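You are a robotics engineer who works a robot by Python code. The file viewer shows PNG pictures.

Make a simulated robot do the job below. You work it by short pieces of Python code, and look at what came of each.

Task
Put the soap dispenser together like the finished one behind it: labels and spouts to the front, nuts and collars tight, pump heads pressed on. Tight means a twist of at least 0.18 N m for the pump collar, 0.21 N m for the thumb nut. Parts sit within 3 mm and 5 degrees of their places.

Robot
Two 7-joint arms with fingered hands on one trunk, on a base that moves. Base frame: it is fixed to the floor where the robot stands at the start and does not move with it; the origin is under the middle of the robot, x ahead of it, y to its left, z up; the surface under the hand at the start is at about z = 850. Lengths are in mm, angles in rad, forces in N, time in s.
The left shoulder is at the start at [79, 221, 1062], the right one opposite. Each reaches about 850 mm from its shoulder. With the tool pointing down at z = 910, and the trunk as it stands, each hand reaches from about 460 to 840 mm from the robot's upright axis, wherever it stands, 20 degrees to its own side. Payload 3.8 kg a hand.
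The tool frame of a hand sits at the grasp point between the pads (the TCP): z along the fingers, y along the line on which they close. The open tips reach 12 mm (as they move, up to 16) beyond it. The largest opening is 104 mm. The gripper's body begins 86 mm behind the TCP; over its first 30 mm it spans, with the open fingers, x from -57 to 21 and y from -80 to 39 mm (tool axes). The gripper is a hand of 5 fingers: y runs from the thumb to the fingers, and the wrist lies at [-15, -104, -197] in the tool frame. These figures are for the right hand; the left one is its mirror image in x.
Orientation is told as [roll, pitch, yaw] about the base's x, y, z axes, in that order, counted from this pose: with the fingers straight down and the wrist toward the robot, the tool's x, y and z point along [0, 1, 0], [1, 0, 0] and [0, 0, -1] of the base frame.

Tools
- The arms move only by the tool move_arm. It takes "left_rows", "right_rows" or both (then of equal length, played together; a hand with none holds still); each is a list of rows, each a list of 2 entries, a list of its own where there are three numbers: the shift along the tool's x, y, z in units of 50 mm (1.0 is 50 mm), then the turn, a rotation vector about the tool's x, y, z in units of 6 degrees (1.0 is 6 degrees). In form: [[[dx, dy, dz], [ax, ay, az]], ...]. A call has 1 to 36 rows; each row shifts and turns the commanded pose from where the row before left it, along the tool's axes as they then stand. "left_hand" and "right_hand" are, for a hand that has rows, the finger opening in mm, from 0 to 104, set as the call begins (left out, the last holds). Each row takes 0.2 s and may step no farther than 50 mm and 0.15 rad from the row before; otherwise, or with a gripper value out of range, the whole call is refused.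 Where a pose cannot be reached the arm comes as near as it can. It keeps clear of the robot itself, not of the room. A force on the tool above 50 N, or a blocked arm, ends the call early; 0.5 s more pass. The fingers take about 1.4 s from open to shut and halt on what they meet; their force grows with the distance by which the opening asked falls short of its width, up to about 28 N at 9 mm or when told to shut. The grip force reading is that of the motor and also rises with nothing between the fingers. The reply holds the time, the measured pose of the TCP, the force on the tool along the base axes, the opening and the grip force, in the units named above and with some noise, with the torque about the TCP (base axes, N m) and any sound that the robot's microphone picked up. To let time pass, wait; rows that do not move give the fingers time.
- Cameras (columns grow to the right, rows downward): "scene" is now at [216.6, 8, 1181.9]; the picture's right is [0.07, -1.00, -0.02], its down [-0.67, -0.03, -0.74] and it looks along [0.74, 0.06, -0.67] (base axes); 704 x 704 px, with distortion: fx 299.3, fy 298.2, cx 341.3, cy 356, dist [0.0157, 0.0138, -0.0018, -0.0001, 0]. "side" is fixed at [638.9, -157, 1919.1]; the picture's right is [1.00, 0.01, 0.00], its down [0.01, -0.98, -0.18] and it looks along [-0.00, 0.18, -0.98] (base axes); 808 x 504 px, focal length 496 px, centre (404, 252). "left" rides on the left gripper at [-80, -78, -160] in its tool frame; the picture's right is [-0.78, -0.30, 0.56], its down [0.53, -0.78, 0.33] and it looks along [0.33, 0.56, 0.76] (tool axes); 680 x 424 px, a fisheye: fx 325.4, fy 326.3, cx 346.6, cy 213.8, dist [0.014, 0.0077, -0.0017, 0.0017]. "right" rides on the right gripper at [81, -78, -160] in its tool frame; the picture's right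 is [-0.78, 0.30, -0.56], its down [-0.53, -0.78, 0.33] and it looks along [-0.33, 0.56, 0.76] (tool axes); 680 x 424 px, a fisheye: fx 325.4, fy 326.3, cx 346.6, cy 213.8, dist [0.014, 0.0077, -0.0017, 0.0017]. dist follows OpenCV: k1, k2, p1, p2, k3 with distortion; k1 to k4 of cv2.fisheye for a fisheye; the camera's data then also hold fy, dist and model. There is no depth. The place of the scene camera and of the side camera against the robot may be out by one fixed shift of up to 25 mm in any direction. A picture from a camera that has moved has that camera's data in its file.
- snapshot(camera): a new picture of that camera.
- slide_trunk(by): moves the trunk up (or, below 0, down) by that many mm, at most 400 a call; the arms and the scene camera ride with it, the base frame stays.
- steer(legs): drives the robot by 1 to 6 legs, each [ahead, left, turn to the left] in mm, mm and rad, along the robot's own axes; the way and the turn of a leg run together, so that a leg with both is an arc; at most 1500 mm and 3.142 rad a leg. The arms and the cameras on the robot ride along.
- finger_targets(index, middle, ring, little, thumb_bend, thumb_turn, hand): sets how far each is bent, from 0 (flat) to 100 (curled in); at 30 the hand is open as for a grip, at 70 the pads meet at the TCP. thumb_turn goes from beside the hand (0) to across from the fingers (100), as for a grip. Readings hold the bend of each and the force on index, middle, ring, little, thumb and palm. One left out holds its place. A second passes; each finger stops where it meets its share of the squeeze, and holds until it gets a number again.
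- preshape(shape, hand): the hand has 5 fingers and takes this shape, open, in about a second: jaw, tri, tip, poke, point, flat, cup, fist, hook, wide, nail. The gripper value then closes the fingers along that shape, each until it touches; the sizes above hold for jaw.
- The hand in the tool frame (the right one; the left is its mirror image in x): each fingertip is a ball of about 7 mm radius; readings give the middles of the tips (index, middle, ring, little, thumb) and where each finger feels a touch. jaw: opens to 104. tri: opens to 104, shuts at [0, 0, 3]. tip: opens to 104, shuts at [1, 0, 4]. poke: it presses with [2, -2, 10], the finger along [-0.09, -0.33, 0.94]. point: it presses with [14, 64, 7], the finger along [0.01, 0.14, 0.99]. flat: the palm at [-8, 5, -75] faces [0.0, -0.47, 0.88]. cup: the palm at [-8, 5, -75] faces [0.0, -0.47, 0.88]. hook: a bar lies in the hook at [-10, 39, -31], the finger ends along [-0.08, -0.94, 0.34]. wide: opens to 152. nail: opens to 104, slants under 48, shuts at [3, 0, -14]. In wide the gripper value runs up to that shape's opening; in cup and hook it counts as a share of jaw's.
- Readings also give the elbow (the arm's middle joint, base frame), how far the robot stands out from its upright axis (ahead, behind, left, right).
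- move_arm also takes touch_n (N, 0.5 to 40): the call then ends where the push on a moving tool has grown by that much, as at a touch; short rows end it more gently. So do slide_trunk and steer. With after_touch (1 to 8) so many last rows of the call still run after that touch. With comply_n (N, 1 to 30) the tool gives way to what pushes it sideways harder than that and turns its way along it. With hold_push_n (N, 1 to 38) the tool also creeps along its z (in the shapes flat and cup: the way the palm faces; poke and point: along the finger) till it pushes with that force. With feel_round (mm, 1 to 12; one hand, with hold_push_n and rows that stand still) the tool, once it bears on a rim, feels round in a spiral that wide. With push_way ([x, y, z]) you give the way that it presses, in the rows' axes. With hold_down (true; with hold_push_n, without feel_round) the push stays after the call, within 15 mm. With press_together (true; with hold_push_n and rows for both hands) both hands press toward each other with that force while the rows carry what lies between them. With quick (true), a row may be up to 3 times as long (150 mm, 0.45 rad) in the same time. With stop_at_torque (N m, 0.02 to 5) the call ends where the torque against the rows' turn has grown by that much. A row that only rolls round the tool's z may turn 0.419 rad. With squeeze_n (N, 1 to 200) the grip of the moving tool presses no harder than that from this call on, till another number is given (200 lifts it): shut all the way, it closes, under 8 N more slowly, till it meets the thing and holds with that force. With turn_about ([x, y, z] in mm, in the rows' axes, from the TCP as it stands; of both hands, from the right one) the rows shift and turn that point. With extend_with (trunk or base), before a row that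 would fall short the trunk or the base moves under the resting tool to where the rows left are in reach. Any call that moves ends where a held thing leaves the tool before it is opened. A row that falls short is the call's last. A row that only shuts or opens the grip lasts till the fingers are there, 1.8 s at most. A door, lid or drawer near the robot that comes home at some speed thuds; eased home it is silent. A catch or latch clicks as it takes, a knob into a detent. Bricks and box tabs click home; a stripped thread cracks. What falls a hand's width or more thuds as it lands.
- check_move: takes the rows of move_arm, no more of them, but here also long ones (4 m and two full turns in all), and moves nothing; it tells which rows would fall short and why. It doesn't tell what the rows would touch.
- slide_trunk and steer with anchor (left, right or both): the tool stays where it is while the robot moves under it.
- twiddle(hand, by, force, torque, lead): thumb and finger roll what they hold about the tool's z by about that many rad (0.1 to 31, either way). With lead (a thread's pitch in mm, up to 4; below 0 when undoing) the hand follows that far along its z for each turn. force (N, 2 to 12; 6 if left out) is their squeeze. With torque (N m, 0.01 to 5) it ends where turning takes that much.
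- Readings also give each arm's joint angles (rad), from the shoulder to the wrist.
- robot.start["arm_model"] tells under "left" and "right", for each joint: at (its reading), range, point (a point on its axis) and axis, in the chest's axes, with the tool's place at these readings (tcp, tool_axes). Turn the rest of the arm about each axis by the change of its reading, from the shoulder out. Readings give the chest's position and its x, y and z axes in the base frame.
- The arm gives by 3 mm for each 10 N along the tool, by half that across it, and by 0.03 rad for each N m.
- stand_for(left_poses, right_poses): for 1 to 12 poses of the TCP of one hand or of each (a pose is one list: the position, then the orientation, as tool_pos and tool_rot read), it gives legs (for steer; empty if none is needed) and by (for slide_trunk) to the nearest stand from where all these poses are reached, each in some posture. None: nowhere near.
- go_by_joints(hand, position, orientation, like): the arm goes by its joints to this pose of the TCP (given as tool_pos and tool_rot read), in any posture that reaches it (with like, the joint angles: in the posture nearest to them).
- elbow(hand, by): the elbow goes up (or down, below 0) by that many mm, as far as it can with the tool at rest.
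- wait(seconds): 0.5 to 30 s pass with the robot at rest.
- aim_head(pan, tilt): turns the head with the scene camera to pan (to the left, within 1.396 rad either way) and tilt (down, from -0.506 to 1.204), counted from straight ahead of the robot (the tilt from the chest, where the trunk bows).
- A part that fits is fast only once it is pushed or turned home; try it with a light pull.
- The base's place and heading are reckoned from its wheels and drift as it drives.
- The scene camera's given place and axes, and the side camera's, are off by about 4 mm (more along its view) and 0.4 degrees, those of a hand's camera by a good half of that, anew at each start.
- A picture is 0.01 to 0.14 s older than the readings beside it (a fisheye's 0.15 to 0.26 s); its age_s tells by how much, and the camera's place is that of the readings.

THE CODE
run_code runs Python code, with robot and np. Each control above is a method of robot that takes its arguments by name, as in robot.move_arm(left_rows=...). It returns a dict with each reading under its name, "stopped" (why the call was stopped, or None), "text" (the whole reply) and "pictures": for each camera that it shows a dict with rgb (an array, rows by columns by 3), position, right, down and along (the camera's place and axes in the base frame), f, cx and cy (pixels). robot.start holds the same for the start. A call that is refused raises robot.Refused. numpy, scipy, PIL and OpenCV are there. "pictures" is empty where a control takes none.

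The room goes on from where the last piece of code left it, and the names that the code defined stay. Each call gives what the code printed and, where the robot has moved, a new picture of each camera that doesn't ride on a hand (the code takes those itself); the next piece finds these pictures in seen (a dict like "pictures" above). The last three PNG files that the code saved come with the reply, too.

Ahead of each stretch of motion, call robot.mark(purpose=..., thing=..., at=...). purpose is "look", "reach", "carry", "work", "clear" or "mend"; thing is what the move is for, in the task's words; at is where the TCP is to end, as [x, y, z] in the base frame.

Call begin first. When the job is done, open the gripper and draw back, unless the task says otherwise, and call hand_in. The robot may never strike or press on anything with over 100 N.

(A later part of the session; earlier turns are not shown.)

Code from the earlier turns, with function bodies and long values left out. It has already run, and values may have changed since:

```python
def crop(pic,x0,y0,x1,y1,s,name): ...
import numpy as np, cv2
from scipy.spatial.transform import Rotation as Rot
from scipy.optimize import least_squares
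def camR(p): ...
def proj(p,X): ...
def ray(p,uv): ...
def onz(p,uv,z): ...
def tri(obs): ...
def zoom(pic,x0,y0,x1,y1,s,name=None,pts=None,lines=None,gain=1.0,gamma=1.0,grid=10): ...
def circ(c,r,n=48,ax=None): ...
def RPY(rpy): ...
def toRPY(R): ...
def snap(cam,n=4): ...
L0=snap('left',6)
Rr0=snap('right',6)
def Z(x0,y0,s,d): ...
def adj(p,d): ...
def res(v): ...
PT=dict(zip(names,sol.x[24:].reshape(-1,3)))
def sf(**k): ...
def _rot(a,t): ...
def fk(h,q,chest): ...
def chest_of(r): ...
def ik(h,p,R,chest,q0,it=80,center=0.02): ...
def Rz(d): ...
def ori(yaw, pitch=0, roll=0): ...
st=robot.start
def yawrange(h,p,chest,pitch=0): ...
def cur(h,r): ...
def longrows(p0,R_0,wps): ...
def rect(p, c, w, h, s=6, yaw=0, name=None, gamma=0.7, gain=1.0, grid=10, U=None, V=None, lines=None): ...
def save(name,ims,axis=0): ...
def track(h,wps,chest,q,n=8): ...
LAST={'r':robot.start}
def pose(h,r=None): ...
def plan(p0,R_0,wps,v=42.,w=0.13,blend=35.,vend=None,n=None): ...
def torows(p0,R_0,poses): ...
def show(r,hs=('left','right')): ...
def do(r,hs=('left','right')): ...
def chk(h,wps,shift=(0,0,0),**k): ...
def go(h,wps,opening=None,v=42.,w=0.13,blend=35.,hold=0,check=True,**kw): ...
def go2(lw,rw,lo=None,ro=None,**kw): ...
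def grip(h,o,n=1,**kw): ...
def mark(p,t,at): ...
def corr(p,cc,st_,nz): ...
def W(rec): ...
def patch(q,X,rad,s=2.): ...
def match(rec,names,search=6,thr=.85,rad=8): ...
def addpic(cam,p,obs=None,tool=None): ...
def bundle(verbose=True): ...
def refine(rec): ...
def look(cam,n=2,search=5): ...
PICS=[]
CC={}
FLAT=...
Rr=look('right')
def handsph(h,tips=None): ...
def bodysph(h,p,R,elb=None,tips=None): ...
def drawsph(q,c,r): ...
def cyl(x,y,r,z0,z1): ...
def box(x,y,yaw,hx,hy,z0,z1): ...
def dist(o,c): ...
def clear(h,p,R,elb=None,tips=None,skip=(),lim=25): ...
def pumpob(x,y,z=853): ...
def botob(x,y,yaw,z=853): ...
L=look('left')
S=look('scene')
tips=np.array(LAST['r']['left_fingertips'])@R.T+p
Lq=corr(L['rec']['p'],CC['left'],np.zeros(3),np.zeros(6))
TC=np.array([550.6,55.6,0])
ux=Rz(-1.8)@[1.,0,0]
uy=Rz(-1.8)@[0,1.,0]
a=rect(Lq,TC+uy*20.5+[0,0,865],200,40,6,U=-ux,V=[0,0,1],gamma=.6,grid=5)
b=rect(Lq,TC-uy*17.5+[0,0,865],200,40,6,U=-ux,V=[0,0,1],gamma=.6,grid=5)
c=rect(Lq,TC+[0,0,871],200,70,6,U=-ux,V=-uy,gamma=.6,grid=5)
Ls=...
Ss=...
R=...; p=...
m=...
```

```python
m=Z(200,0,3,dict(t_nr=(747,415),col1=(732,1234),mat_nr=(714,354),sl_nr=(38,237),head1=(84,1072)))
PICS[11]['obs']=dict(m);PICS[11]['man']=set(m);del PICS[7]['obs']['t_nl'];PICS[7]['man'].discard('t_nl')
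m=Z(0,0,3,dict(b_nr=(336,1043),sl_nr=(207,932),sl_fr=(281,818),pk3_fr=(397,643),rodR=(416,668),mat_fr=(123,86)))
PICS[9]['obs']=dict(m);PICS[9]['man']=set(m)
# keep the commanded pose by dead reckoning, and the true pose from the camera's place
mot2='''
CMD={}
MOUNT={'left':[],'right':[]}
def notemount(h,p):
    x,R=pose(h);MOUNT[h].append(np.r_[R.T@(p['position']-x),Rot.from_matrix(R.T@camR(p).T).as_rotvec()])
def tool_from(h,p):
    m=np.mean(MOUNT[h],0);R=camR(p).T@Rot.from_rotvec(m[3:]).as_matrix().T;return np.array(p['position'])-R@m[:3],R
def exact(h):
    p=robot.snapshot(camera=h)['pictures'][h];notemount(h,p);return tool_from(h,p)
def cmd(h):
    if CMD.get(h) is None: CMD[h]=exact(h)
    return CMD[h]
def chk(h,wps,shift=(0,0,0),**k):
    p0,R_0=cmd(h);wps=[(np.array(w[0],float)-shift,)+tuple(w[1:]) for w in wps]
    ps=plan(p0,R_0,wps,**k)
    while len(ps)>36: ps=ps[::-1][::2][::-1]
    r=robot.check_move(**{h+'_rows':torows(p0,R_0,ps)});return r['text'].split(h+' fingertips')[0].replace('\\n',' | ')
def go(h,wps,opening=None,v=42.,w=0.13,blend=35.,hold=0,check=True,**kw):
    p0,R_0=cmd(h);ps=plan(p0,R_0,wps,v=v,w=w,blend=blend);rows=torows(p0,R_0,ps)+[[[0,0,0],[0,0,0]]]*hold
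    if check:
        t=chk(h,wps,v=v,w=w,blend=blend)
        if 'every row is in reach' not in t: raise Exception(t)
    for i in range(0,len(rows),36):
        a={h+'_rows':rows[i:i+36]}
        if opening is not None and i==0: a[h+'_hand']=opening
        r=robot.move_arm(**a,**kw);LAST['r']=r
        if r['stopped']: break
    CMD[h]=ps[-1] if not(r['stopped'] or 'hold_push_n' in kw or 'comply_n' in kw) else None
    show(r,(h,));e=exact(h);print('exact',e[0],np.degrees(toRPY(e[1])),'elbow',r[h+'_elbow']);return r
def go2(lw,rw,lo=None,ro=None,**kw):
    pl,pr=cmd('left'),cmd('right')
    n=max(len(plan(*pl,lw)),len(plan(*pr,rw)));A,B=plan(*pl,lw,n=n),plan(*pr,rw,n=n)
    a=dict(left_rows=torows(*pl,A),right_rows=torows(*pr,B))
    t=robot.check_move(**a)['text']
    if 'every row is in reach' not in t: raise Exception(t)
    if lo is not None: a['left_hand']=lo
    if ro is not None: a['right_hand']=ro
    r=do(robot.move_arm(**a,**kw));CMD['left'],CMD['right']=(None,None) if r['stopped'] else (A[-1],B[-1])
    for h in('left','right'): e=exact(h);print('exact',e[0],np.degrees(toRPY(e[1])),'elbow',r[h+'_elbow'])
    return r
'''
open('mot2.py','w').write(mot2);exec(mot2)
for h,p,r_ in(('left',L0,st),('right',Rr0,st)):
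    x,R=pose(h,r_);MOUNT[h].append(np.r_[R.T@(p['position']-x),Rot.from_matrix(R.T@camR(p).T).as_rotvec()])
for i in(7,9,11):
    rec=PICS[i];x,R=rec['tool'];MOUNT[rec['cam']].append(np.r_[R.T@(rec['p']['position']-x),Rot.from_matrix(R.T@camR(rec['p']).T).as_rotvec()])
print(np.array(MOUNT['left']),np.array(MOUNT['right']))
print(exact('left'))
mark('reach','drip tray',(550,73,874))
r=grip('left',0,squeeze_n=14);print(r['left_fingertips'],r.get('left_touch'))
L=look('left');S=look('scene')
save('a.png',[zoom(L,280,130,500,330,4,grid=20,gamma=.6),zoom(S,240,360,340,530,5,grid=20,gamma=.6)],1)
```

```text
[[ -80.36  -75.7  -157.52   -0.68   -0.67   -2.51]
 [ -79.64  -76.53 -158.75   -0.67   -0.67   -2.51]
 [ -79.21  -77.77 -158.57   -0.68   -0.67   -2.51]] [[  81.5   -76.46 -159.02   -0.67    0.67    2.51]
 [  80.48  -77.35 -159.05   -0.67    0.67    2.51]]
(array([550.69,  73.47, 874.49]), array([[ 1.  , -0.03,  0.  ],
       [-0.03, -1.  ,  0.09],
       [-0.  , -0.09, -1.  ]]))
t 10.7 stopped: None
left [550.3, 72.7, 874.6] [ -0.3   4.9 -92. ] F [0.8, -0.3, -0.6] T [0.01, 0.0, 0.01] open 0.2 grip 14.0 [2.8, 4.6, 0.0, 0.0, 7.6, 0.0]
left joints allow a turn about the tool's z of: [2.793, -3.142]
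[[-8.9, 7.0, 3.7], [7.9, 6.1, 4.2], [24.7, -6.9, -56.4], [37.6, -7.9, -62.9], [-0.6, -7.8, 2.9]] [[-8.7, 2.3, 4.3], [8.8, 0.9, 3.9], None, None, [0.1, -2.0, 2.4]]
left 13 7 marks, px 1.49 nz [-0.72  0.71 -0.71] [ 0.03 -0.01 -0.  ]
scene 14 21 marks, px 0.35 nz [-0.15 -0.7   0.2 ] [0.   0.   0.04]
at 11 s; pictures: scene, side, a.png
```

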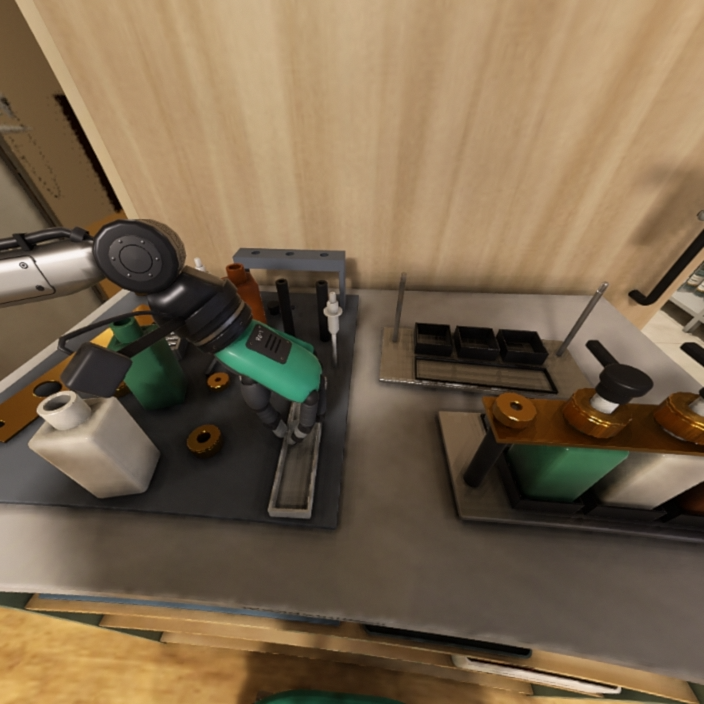

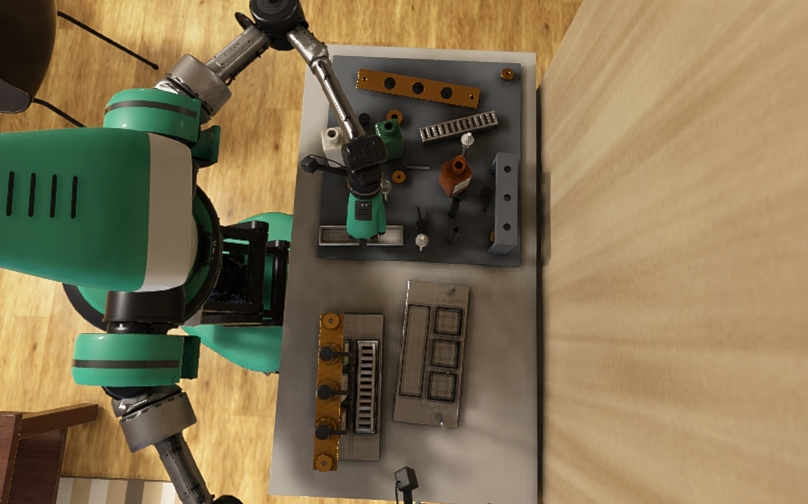

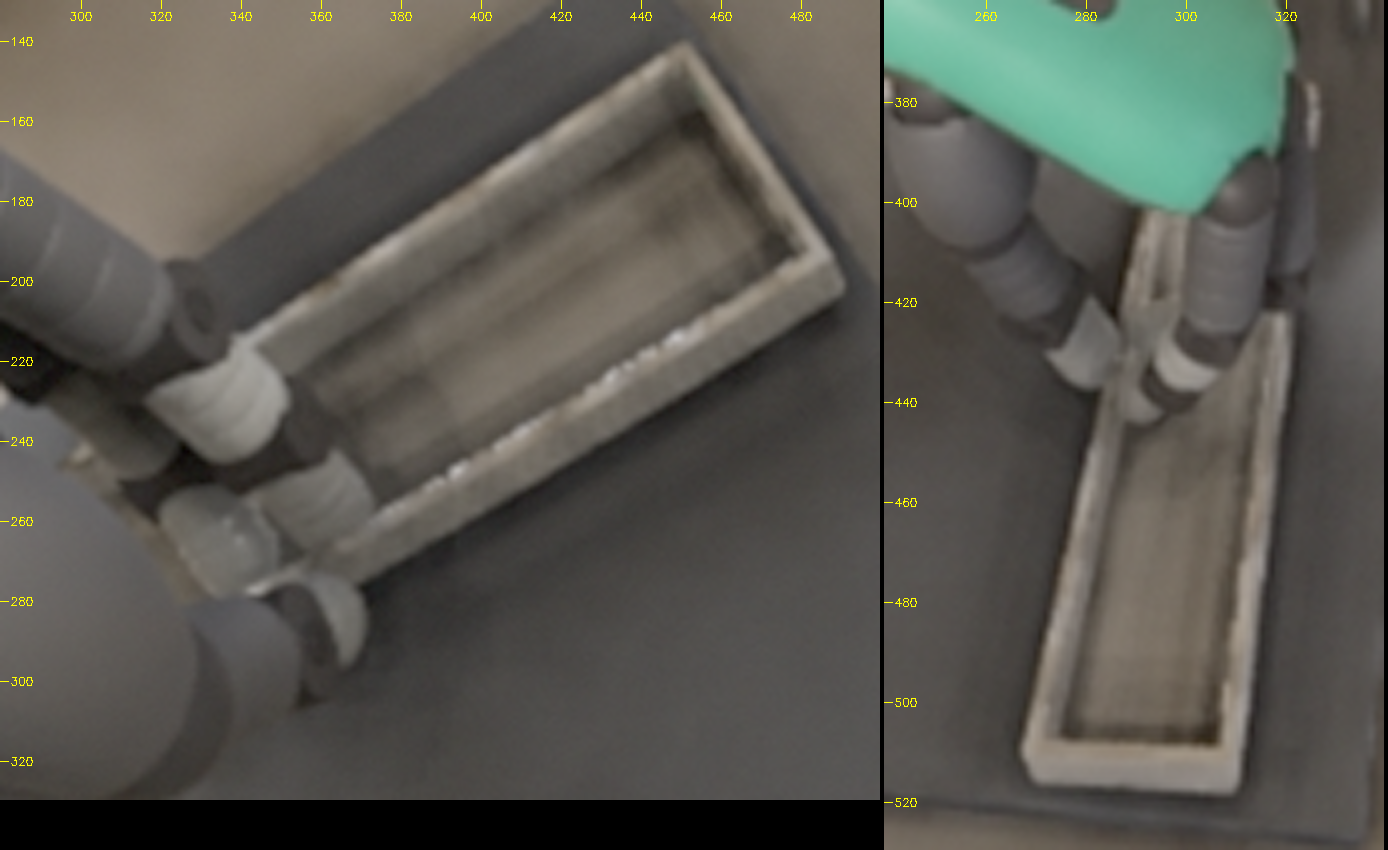

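```python
def moved(*ns,since=None):
    for n in ns:
        if n in FLAT: FLAT.remove(n)
        if since is not None:
            for rec in PICS[since:]: rec['obs'].pop(n,None)
moved('t_fl','t_fr','t_nl','t_nr',since=13)
CMD['left']=None
wp=[((550,73,1020),ori(-92,5),30),((625,-70,1035),ori(-30,5)),((651.5,-185.5,1000),ori(-5.5,5)),((651.5,-185.5,912),None,25)]
tips=LAST['r']['left_fingertips']
mark('carry','drip tray',(651.5,-185.5,880))
print([c for c in (clear('left',p,R,None,tips,lim=15) for p,R in plan(*cmd('left'),wp)) if c])
r=go('left',wp);print(r['left_fingertips'],r['left_touch'])
L=look('left');S=look('scene');Rr=look('right')
zoom(L,180,60,600,400,3,'a.png',grid=20,gamma=.6);zoom(Rr,0,80,240,400,3.5,'b.png',grid=20,gamma=.6);
```

```text
[{'pump1': (14.1, 4)}]
t 15.7 stopped: None
left [648.5, -183.4, 912.6] [ 0.   4.9 -5.3] F [0.0, 0.2, 0.0] T [-0.01, 0.01, -0.01] open 0.1 grip 13.9 [6.3, 7.2, 0.0, 0.0, 13.5, 0.0]
left joints allow a turn about the tool's z of: [1.92, -0.524]
exact [ 648.65 -185.3   912.38] [-0.01  4.88 -5.32] elbow [485.2, 159.8, 1118.8]
[[-8.1, 6.4, 3.1], [11.0, 5.2, 4.4], [25.3, -4.3, -66.2], [36.4, -6.1, -70.0], [0.4, -7.0, 2.7]] [[-7.3, 2.8, 2.8], [9.8, 0.0, 4.1], None, None, [0.6, -2.3, 4.0]]
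left 15 2 marks, px 0.14 nz [ 1.46 -1.66  0.95] [-0.07 -0.06 -0.01]
scene 16 18 marks, px 0.36 nz [ 0.5  -0.28  0.25] [-0.05  0.02  0.05]
right 17 4 marks, px 1.02 nz [ 0.36 -1.4   0.92] [-0.02 -0.06 -0.  ]
at 16 s; pictures: scene, side, a.png, b.png
```

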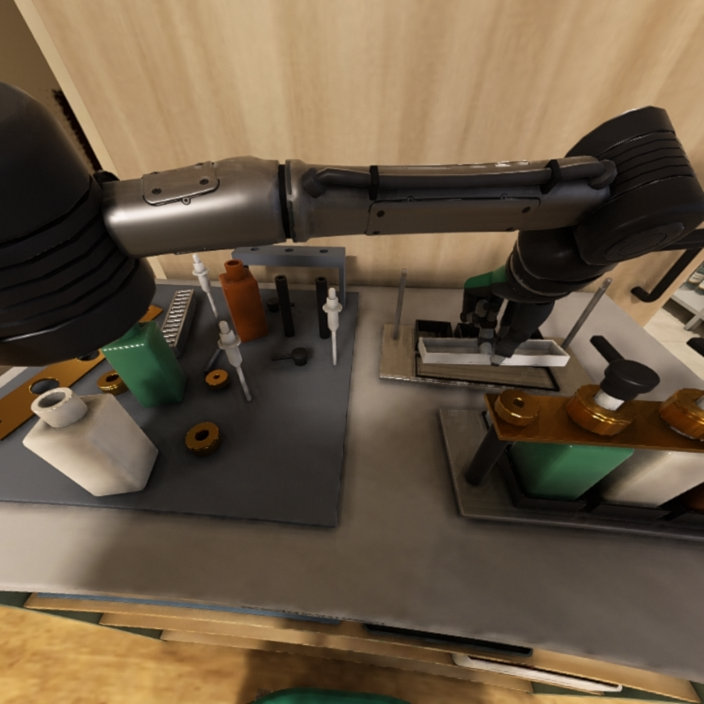

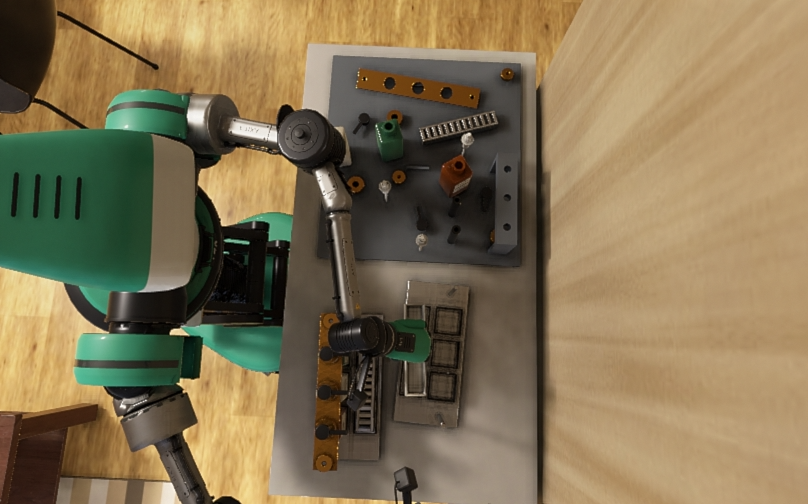

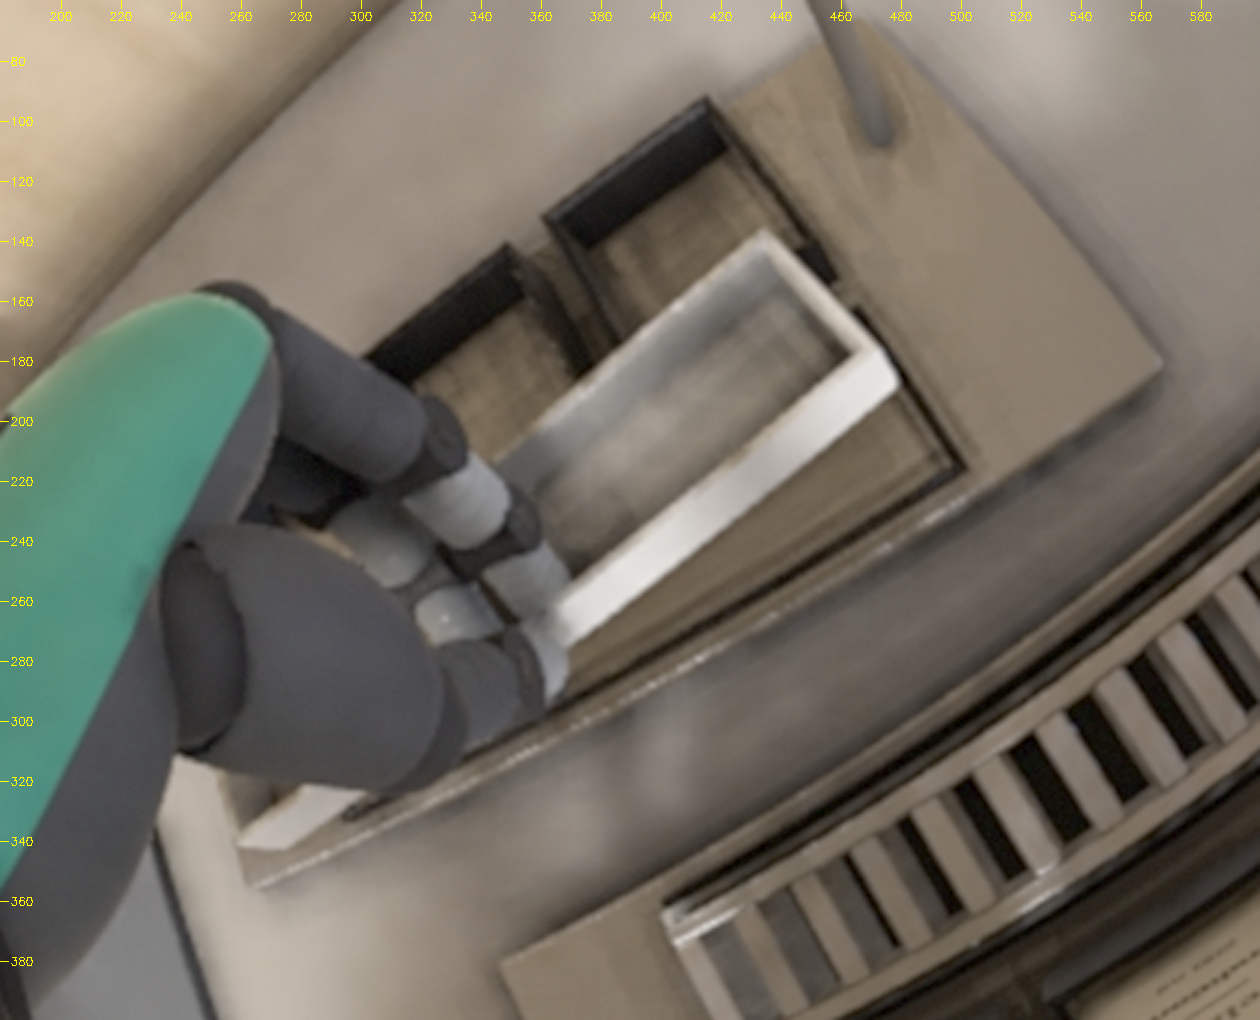

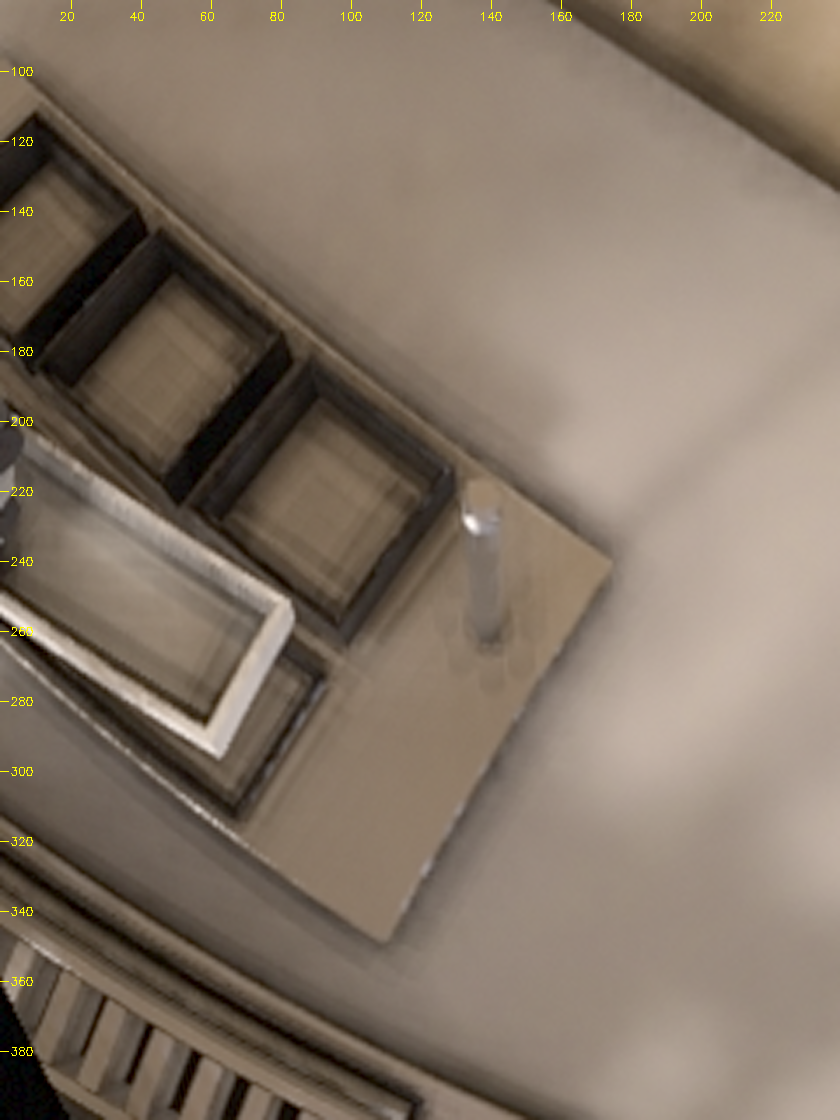

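```python
m=Z(180,60,3,dict(pk3_fr=(708,95),rodRb=(879,135),b_nr=(1162,363),sl_nr=(961,466),sl_fr=(858,312),mb_fl=(499,962),b_nl=(247,883)))
L['rec']['obs'].update(m);L['rec']['man']=set(m)
exec(open('ba.py').read().replace("[.9]*3+[.0015]*3","[.5]*3+[.001]*3"))
bundle()
for n in('sl_fl','sl_fr','sl_nl','sl_nr','rodL','rodR','rodRb','pk3_fr','pk1_fl','mat_nr','b_nr','t_nr','col1'): print(n,PT[n].round(1))
L=W(PICS[15]);S=W(PICS[16]);Rr=W(PICS[17])
zoom(S,400,310,590,400,7,'a.png',grid=10,gamma=.6)
save('b.png',[zoom(L,410,120,510,230,7,grid=10,gamma=.6),zoom(Rr,30,230,110,320,8,grid=10,gamma=.6)],1)
```

```text
scene [16.13 -3.05 10.45] [0.22 0.36 0.12]
side [ 7.84 17.76  1.25] [ 0.14 -0.01 -0.03]
left [ 1.36  0.04 -2.08] [-0.38  0.05  0.32]
right [ 0.7  -1.18  1.55] [-0.22 -0.04  0.12]
{0: ([-2.2, -0.8], -0.01), 1: ([0.0, 0.0], 0.0)}
scene 1 23 med px 0.18 nz [-0.2   0.    0.39] [ 0.02 -0.02 -0.01]
left 1 5 med px 0.18 nz [-0.1   0.13 -0.06] [ 0.01 -0.    0.  ]
scene 1 20 med px 0.20 nz [ 0.03  0.02 -0.13] [-0.02  0.01 -0.  ]
left 1 7 med px 0.44 nz [ 0.27 -0.02 -0.2 ] [-0.01 -0.01  0.01]
scene 1 18 med px 0.29 nz [ 0.18 -0.08  0.  ] [-0.03  0.01  0.02]
right 1 4 med px 0.40 nz [ 0.03 -0.41  0.19] [-0.02 -0.01 -0.01]
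sl_fl [700.7 -97.2 857.7]
sl_fr [ 682.2 -280.8  860.6]
sl_nl [655.7 -92.6 861. ]
sl_nr [ 637.5 -276.1  861. ]
rodL [743.2 -68.  979.9]
rodR [ 717.6 -317.2  979.9]
rodRb [ 719.  -317.8  860.4]
pk3_fr [ 749.1 -288.9  879.2]
pk1_fl [ 766.9 -101.8  879.5]
mat_nr [454.8   9.  854.6]
b_nr [ 626.4 -328.4  856.4]
t_nr [458.9  37.1 871. ]
col1 [535.3 168.4 874.4]
at 16 s; pictures: a.png, b.png
```

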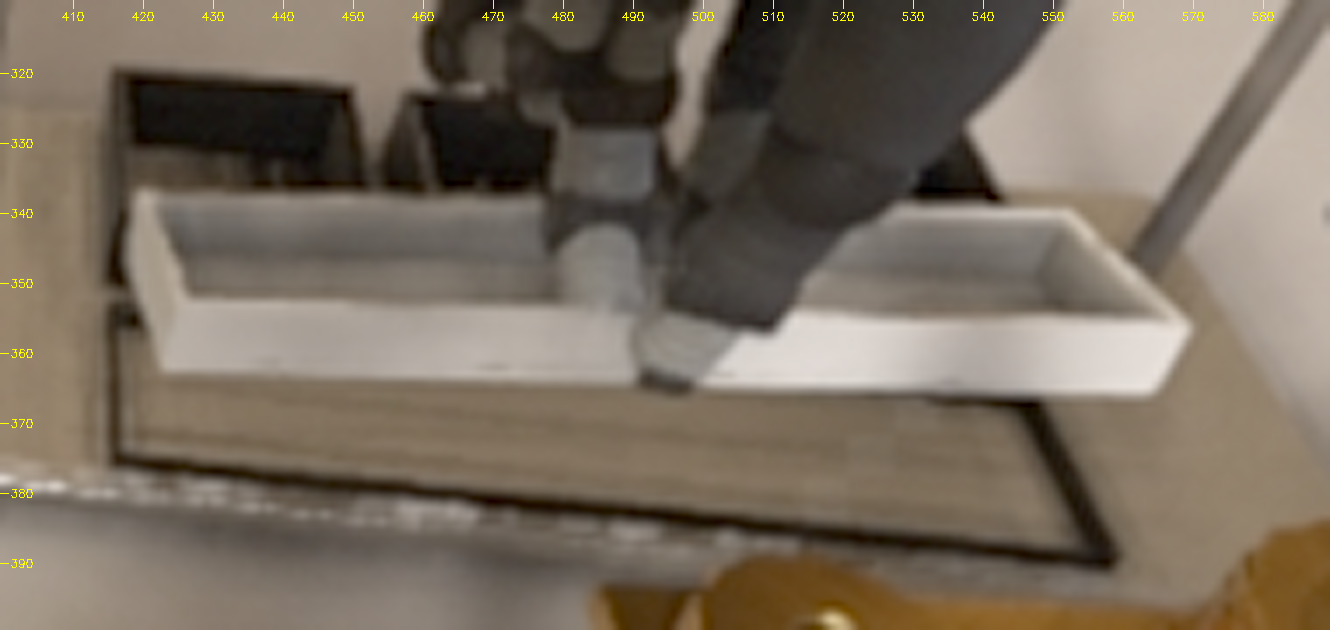

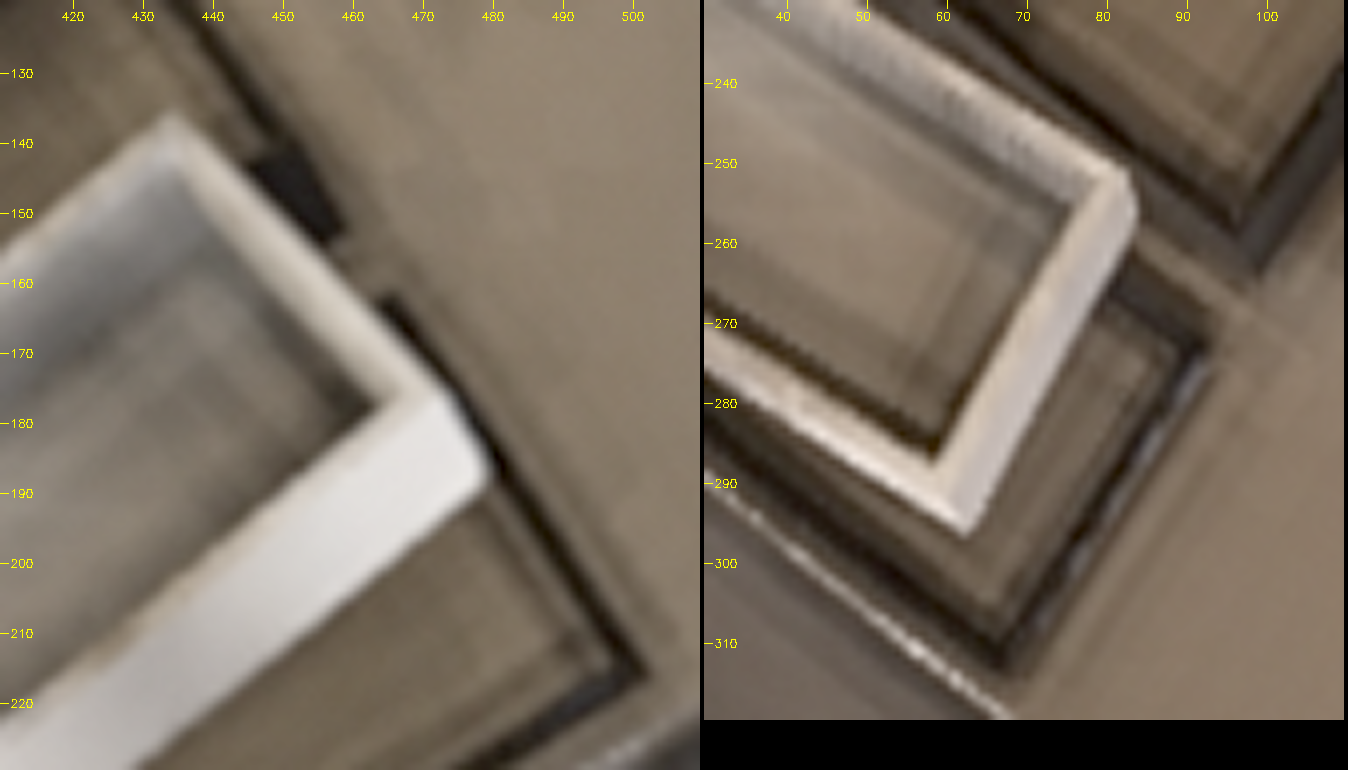

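```python
def fitbody(data,p0,R_0,free=(1,1,1,1,1,1),sig=None):
    """data: (camera, body point, pixel)"""
    fr=np.array(free,bool)
    def un(v):
        u=np.zeros(6);u[fr]=v;return np.array(p0,float)+u[:3],Rot.from_rotvec(u[3:]/100).as_matrix()@R_0
    def res(v):
        p,R=un(v);e=np.concatenate([proj(q,p+R@np.array(b,float))[0]-uv for q,b,uv in data])
        return e if sig is None else np.r_[e,v/np.array(sig)[fr]*.4]
    s=least_squares(res,np.zeros(fr.sum()),loss='soft_l1');p,R=un(s.x)
    print('fit',p,'rpy',Rot.from_matrix(R).as_euler('xyz',degrees=True),'res',np.hypot(*res(s.x)[:2*len(data)].reshape(-1,2).T).round(1));return p,R
def px(x0,y0,s,X,Y): return np.array([x0+(X+.5)/s-.5,y0+(Y+.5)/s-.5])
a,b,h=20.7,91.,16.5
d=[(S,(a,b,h),px(400,310,7,140,186)),(S,(a,-b,h),px(400,310,7,1072,208)),(S,(-a,-b,h),px(400,310,7,1192,324)),(S,(-a,-b,0),px(400,310,7,1156,395)),(S,(-a,b,0),px(400,310,7,161,372)),(S,(-a,b,h),px(400,310,7,182,301)),(S,(a,b,0),px(400,310,7,122,252)),
(L,(a,-b,h),px(410,120,7,172,112)),(L,(-a,-b,h),px(410,120,7,445,391)),(L,(-a,-b,0),px(410,120,7,490,470)),(L,(-a,b,h),px(180,60,3,238,843)),
(Rr,(a,-b,h),px(30,230,8,423,174)),(Rr,(a,-b,0),px(30,230,8,435,218)),(Rr,(-a,-b,0),px(30,230,8,262,536))]
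tp,tR=fitbody(d,(670,-187,895),Rz(-5))
a,b,h=24.,94.3,4
d=[(S,(-a,b,0),px(400,310,7,110,463)),(S,(-a,-b,h/2),px(400,310,7,1117,562)),(S,(a,b,h),px(400,310,7,108,307)),(L,(a,-b,h),px(410,120,7,392,290)),(L,(-a,-b,h),px(410,120,7,648,678)),(Rr,(a,-b,h),px(30,230,8,510,345)),(Rr,(-a,-b,h/2),px(30,230,8,300,675))]
sp_,sR=fitbody(d,(670,-187,858),Rz(-5.5),(1,1,1,0,0,1))
e=exact('left');print('tray in tool',e[1].T@(tp-e[0]))
def boxl(p,R,a,b,h0,h1):
    c=np.array([[a,b],[a,-b],[-a,-b],[-a,b],[a,b]]);out=[]
    for z in(h0,h1):
        pts=np.c_[c,np.full(5,z)];out.append(np.concatenate([np.linspace(pts[i],pts[i+1],10) for i in range(4)])@R.T+p)
    return out
ls=boxl(tp,tR,20.7,91,0,16.5)+boxl(sp_,sR,24,94.3,0,4)
save('a.png',[zoom(L,240,110,520,360,3,grid=20,gamma=.6,lines=[proj(L,l) for l in ls]),zoom(Rr,0,170,120,330,4,grid=20,gamma=.6,lines=[proj(Rr,l) for l in ls])],1)
```

```text
fit [ 666.68 -183.53  891.95] rpy [0.79 8.01 1.11] res [1.  0.3 1.3 1.1 0.6 1.6 0.6 1.7 0.2 1.7 2.3 1.4 0.9 0.7]
fit [ 668.71 -186.02  859.18] rpy [ 0.    0.   -6.17] res [1.2 1.5 1.2 0.9 0.8 0.6 0.1]
tray in tool [ 3.17 19.52 18.87]
at 16 s; pictures: a.png
```

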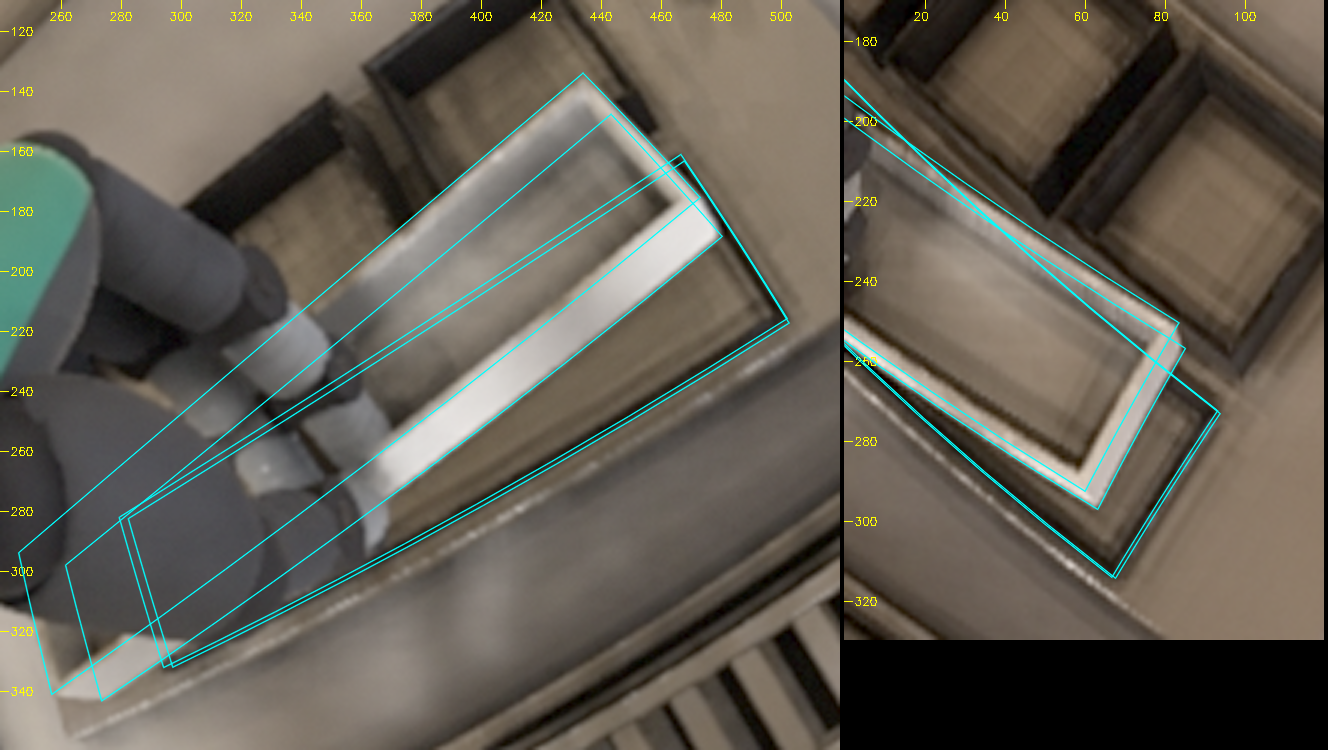

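```python
def goto(h,p,R,via=(),**k):
    """go so that the true pose ends at p,R: the standing error of the arm is carried over"""
    pc,Rc=cmd(h);pe,Re=exact(h);dp=pc-pe;dR=Rc@Re.T
    wps=[(np.array(w[0],float)+dp,None if w[1] is None else dR@w[1])+tuple(w[2:]) for w in via]+[(np.array(p,float)+dp,None if R is None else dR@R)+((k.pop('sp'),) if 'sp' in k else ())]
    return go(h,wps,**k)
pe,Re=exact('left');pin=pe+Re@[.6,-.5,3.5];pt=tR.T@(pin-tp);print('pinch in tray',pt)
Rt=Rz(-6.05)@Rot.from_euler('y',5.5,degrees=True).as_matrix()
Rn=Rt@tR.T@Re
pinT=np.array([668.7,-186.1,0])+Rz(-6.05)@[pt[0]+.5,pt[1],0];pinT[2]=859.2+pt[2]
pn=pinT-Rn@[.6,-.5,3.5];print(pn,np.degrees(toRPY(Rn)))
print(clear('left',pn,Rn,(485,160,1090),LAST['r']['left_fingertips']))
```

```text
pinch in tray [-21.01  -0.07  14.25]
[ 648.8  -184.7   876.94] [ -0.51   2.31 -12.41]
{'model': (6.1, 20)}
at 16 s; pictures: none, as the robot has not moved
```

```python
Rt=Rz(-6.05)@Rot.from_euler('y',6.5,degrees=True).as_matrix();Rn=Rt@tR.T@Re;pn=pinT-Rn@[.6,-.5,3.5]
r=goto('left',pn+[0,0,10],Rn,sp=12,w=.06)
L=look('left');S=look('scene');Rr=look('right')
zoom(S,400,320,590,410,7,'a.png',grid=10,gamma=.6)
save('b.png',[zoom(L,400,110,520,230,6,grid=10,gamma=.6),zoom(Rr,30,240,110,330,8,grid=10,gamma=.6)],1)
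zoom(L,230,300,330,380,6,'c.png',grid=10,gamma=.6);
```

```text
t 17.7 stopped: None
left [647.9, -181.6, 886.6] [ -1.    3.2 -12.3] F [-0.8, -0.3, -0.9] T [0.04, 0.0, 0.01] open 0.1 grip 14.3 [4.6, 10.5, 0.0, 0.0, 14.9, 0.1]
left joints allow a turn about the tool's z of: [1.92, -0.873]
exact [ 648.24 -183.05  887.32] [ -1.1    3.26 -12.33] elbow [490.0, 179.5, 1090.4]
left 18 3 marks, px 0.12 nz [ 0.02  0.29 -0.08] [-0.    0.    0.01]
scene 19 10 marks, px 0.37 nz [ 0.55  0.49 -0.48] [-0.03 -0.01 -0.01]
right 20 3 marks, px 0.29 nz [-0.26 -0.65  1.01] [ 0.01 -0.02 -0.12]
at 18 s; pictures: scene, side, a.png, b.png, c.png
```

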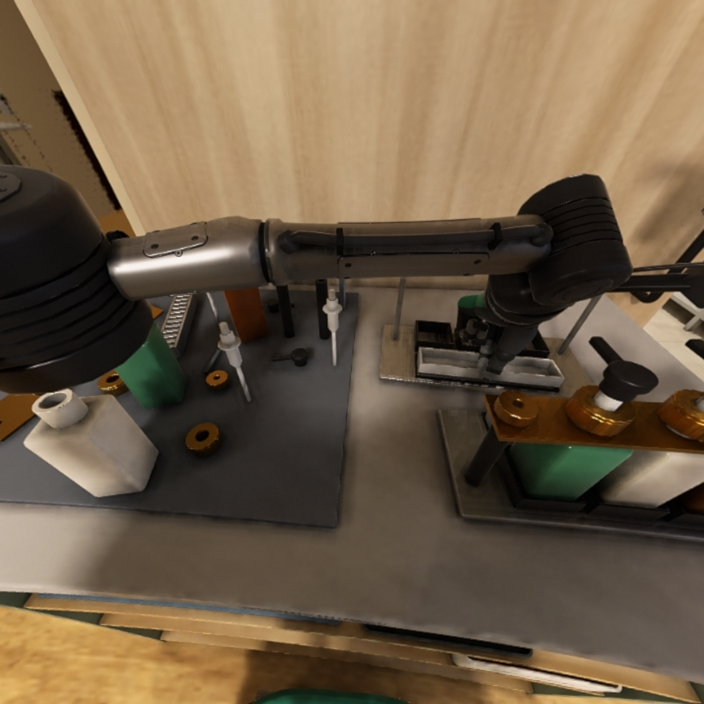

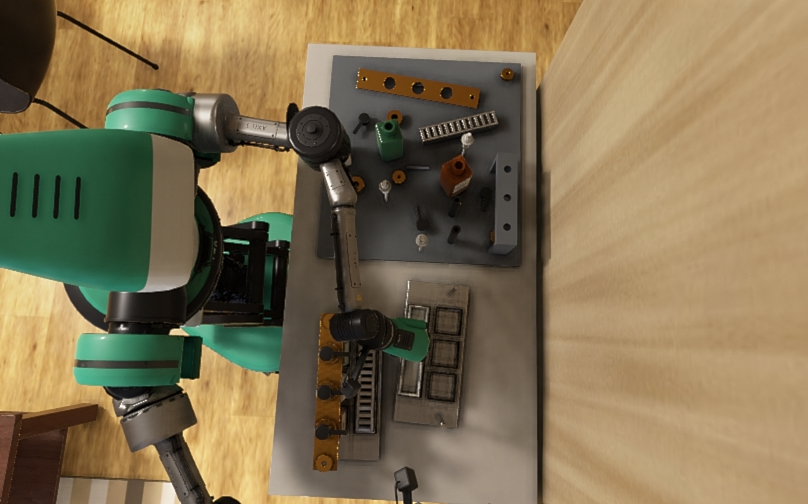

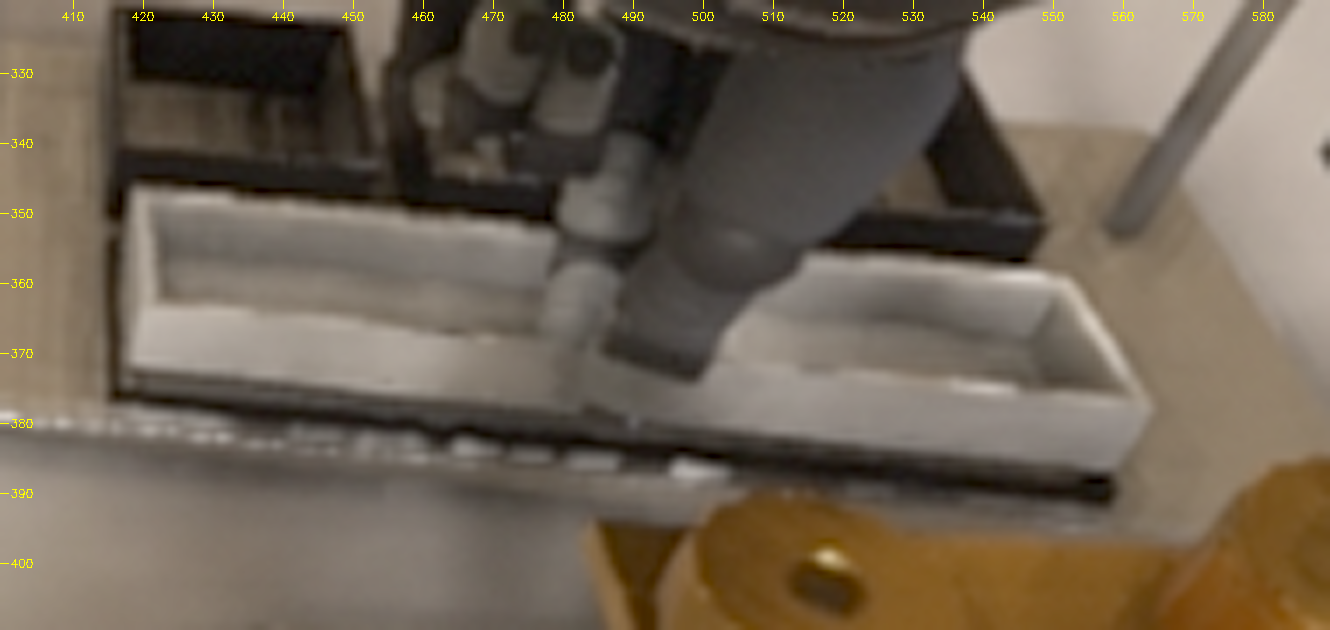

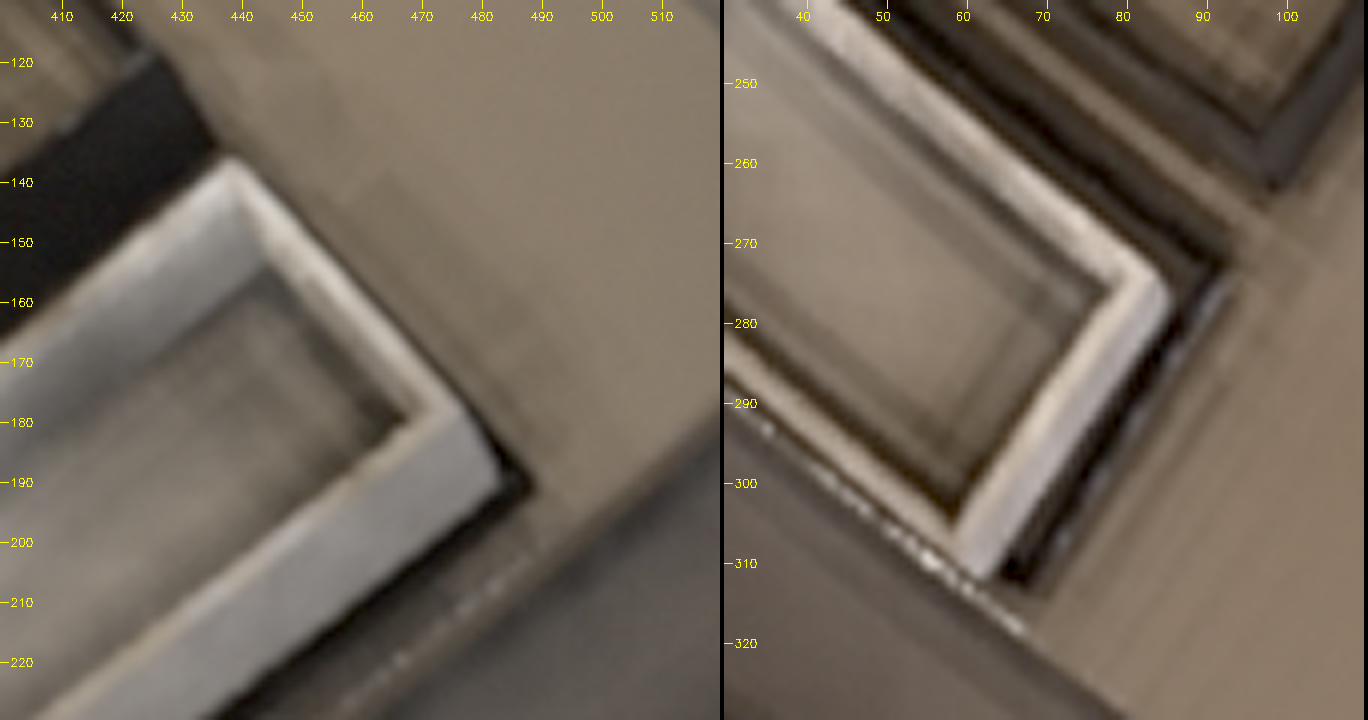

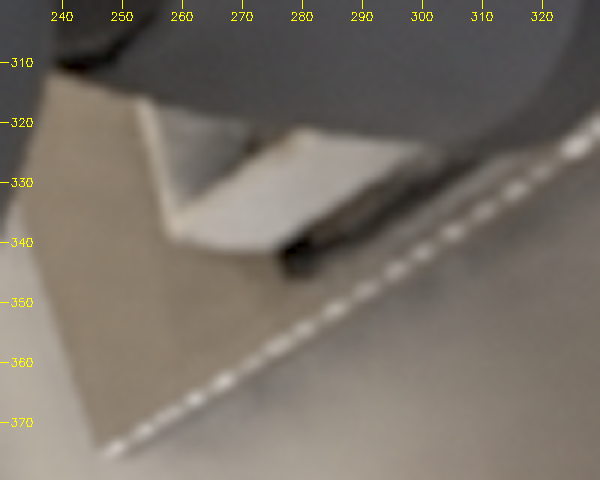

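```python
a,b,h=20.2,90.3,16.5
d=[(S,(a,b,h),px(400,320,7,132,183)),(S,(a,-b,h),px(400,320,7,1072,274)),(S,(-a,-b,h),px(400,320,7,1154,406)),(S,(-a,-b,0),px(400,320,7,1122,472)),(S,(-a,b,0),px(400,320,7,128,366)),
(L,(a,-b,h),px(400,110,6,232,155)),(L,(-a,-b,h),px(400,110,6,462,408)),(L,(-a,-b,0),px(400,110,6,503,482)),(L,(-a,b,h),px(230,300,6,168,240)),(L,(-a,b,0),px(230,300,6,275,253)),
(Rr,(a,-b,h),px(30,240,8,1150-724,266)),(Rr,(a,-b,0),px(30,240,8,1170-724,298)),(Rr,(-a,-b,0),px(30,240,8,982-724,584))]
tp,tR=fitbody(d,(670,-187,870),Rz(-5))
a,b,h=23.6,93.8,4
d=[(S,(-a,b,0),px(400,320,7,110,398)),(S,(-a,-b,0),px(400,320,7,1112,504)),(S,(-a,-b,h),px(400,320,7,1116,482)),(L,(-a,-b,h),px(400,110,6,536,488)),(L,(-a,b,0),px(230,300,6,290,280)),(Rr,(a,-b,h),px(30,240,8,1237-724,262)),(Rr,(-a,-b,h/2),px(30,240,8,1024-724,594))]
sp_,sR=fitbody(d,(670,-187,858),Rz(-5.5),(1,1,1,0,0,1))
pe,Re=exact('left');pin=pe+Re@[.6,-.5,3.5];pt=tR.T@(pin-tp);print('pinch in tray',pt)
for sy in(1,-1):
  for sx in(1,-1): print(sx,sy,sR.T@(tp+tR@[sx*20,sy*90,0]-sp_))
```

```text
fit [ 665.06 -185.85  867.72] rpy [-0.27  5.94 -6.72] res [1.3 0.8 1.3 0.4 0.7 0.2 0.1 0.4 0.5 0.8 0.7 0.3 1.3]
fit [ 667.91 -185.34  861.21] rpy [ 0.    0.   -6.11] res [0.6 0.8 2.2 1.3 1.5 2.4 1.4]
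pinch in tray [-19.28   1.48  14.15]
1 1 [18.02 88.97  4.01]
-1 1 [-21.76  89.39   8.15]
1 -1 [ 16.19 -91.02   4.86]
-1 -1 [-23.59 -90.6    9.  ]
at 18 s; pictures: none, as the robot has not moved
```

```python
def rel(h,steps,**k):
    """steps: (shift in base axes from the start, yaw in degrees, speed)"""
    p,R=cmd(h);return go(h,[(p+np.array(s[0],float),Rz(s[1])@R if np.isscalar(s[1]) else s[1]@R,s[2]) for s in steps],**k)
mark('carry','drip tray',pe+[2,.6,-11])
r=rel('left',[((2.0,.5,-2.5),.6,2.5),((2.0,.5,-12.5),.6,1.5)],touch_n=3,blend=1)
L=look('left');S=look('scene');Rr=look('right')
zoom(S,400,320,590,410,7,'a.png',grid=10,gamma=.6)
save('b.png',[zoom(L,400,110,520,230,6,grid=10,gamma=.6),zoom(Rr,30,240,110,330,8,grid=10,gamma=.6)],1)
```

```text
t 20.4 stopped: stopped in row 10 (left hand): the force on the tool changed by as much as was asked; the commanded pose now lies on the row's line, as far along as the tool got
left [651.8, -182.8, 875.6] [ -0.9   3.4 -11.9] F [-0.3, 1.2, 2.0] T [0.01, -0.03, -0.03] open 0.1 grip 13.7 [3.4, 10.9, 0.0, 0.0, 15.2, 0.0]
left joints allow a turn about the tool's z of: [1.92, -0.698] | stopped in row 10 (left hand): the force on the tool changed by as much as was asked; the commanded pose now lies on the row's line, as far along as the tool got
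exact [ 652.28 -183.67  876.77] [ -1.04   3.3  -11.76] elbow [490.5, 175.5, 1086.7]
left 21 3 marks, px 1.04 nz [-1.39  1.54  0.39] [0.02 0.05 0.04]
scene 22 7 marks, px 0.25 nz [ 0.3   0.52 -0.18] [-0.06 -0.01  0.01]
right 23 2 marks, px 0.43 nz [-0.37 -0.4   1.42] [ 0.05 -0.03 -0.06]
at 20 s; pictures: scene, side, a.png, b.png
```

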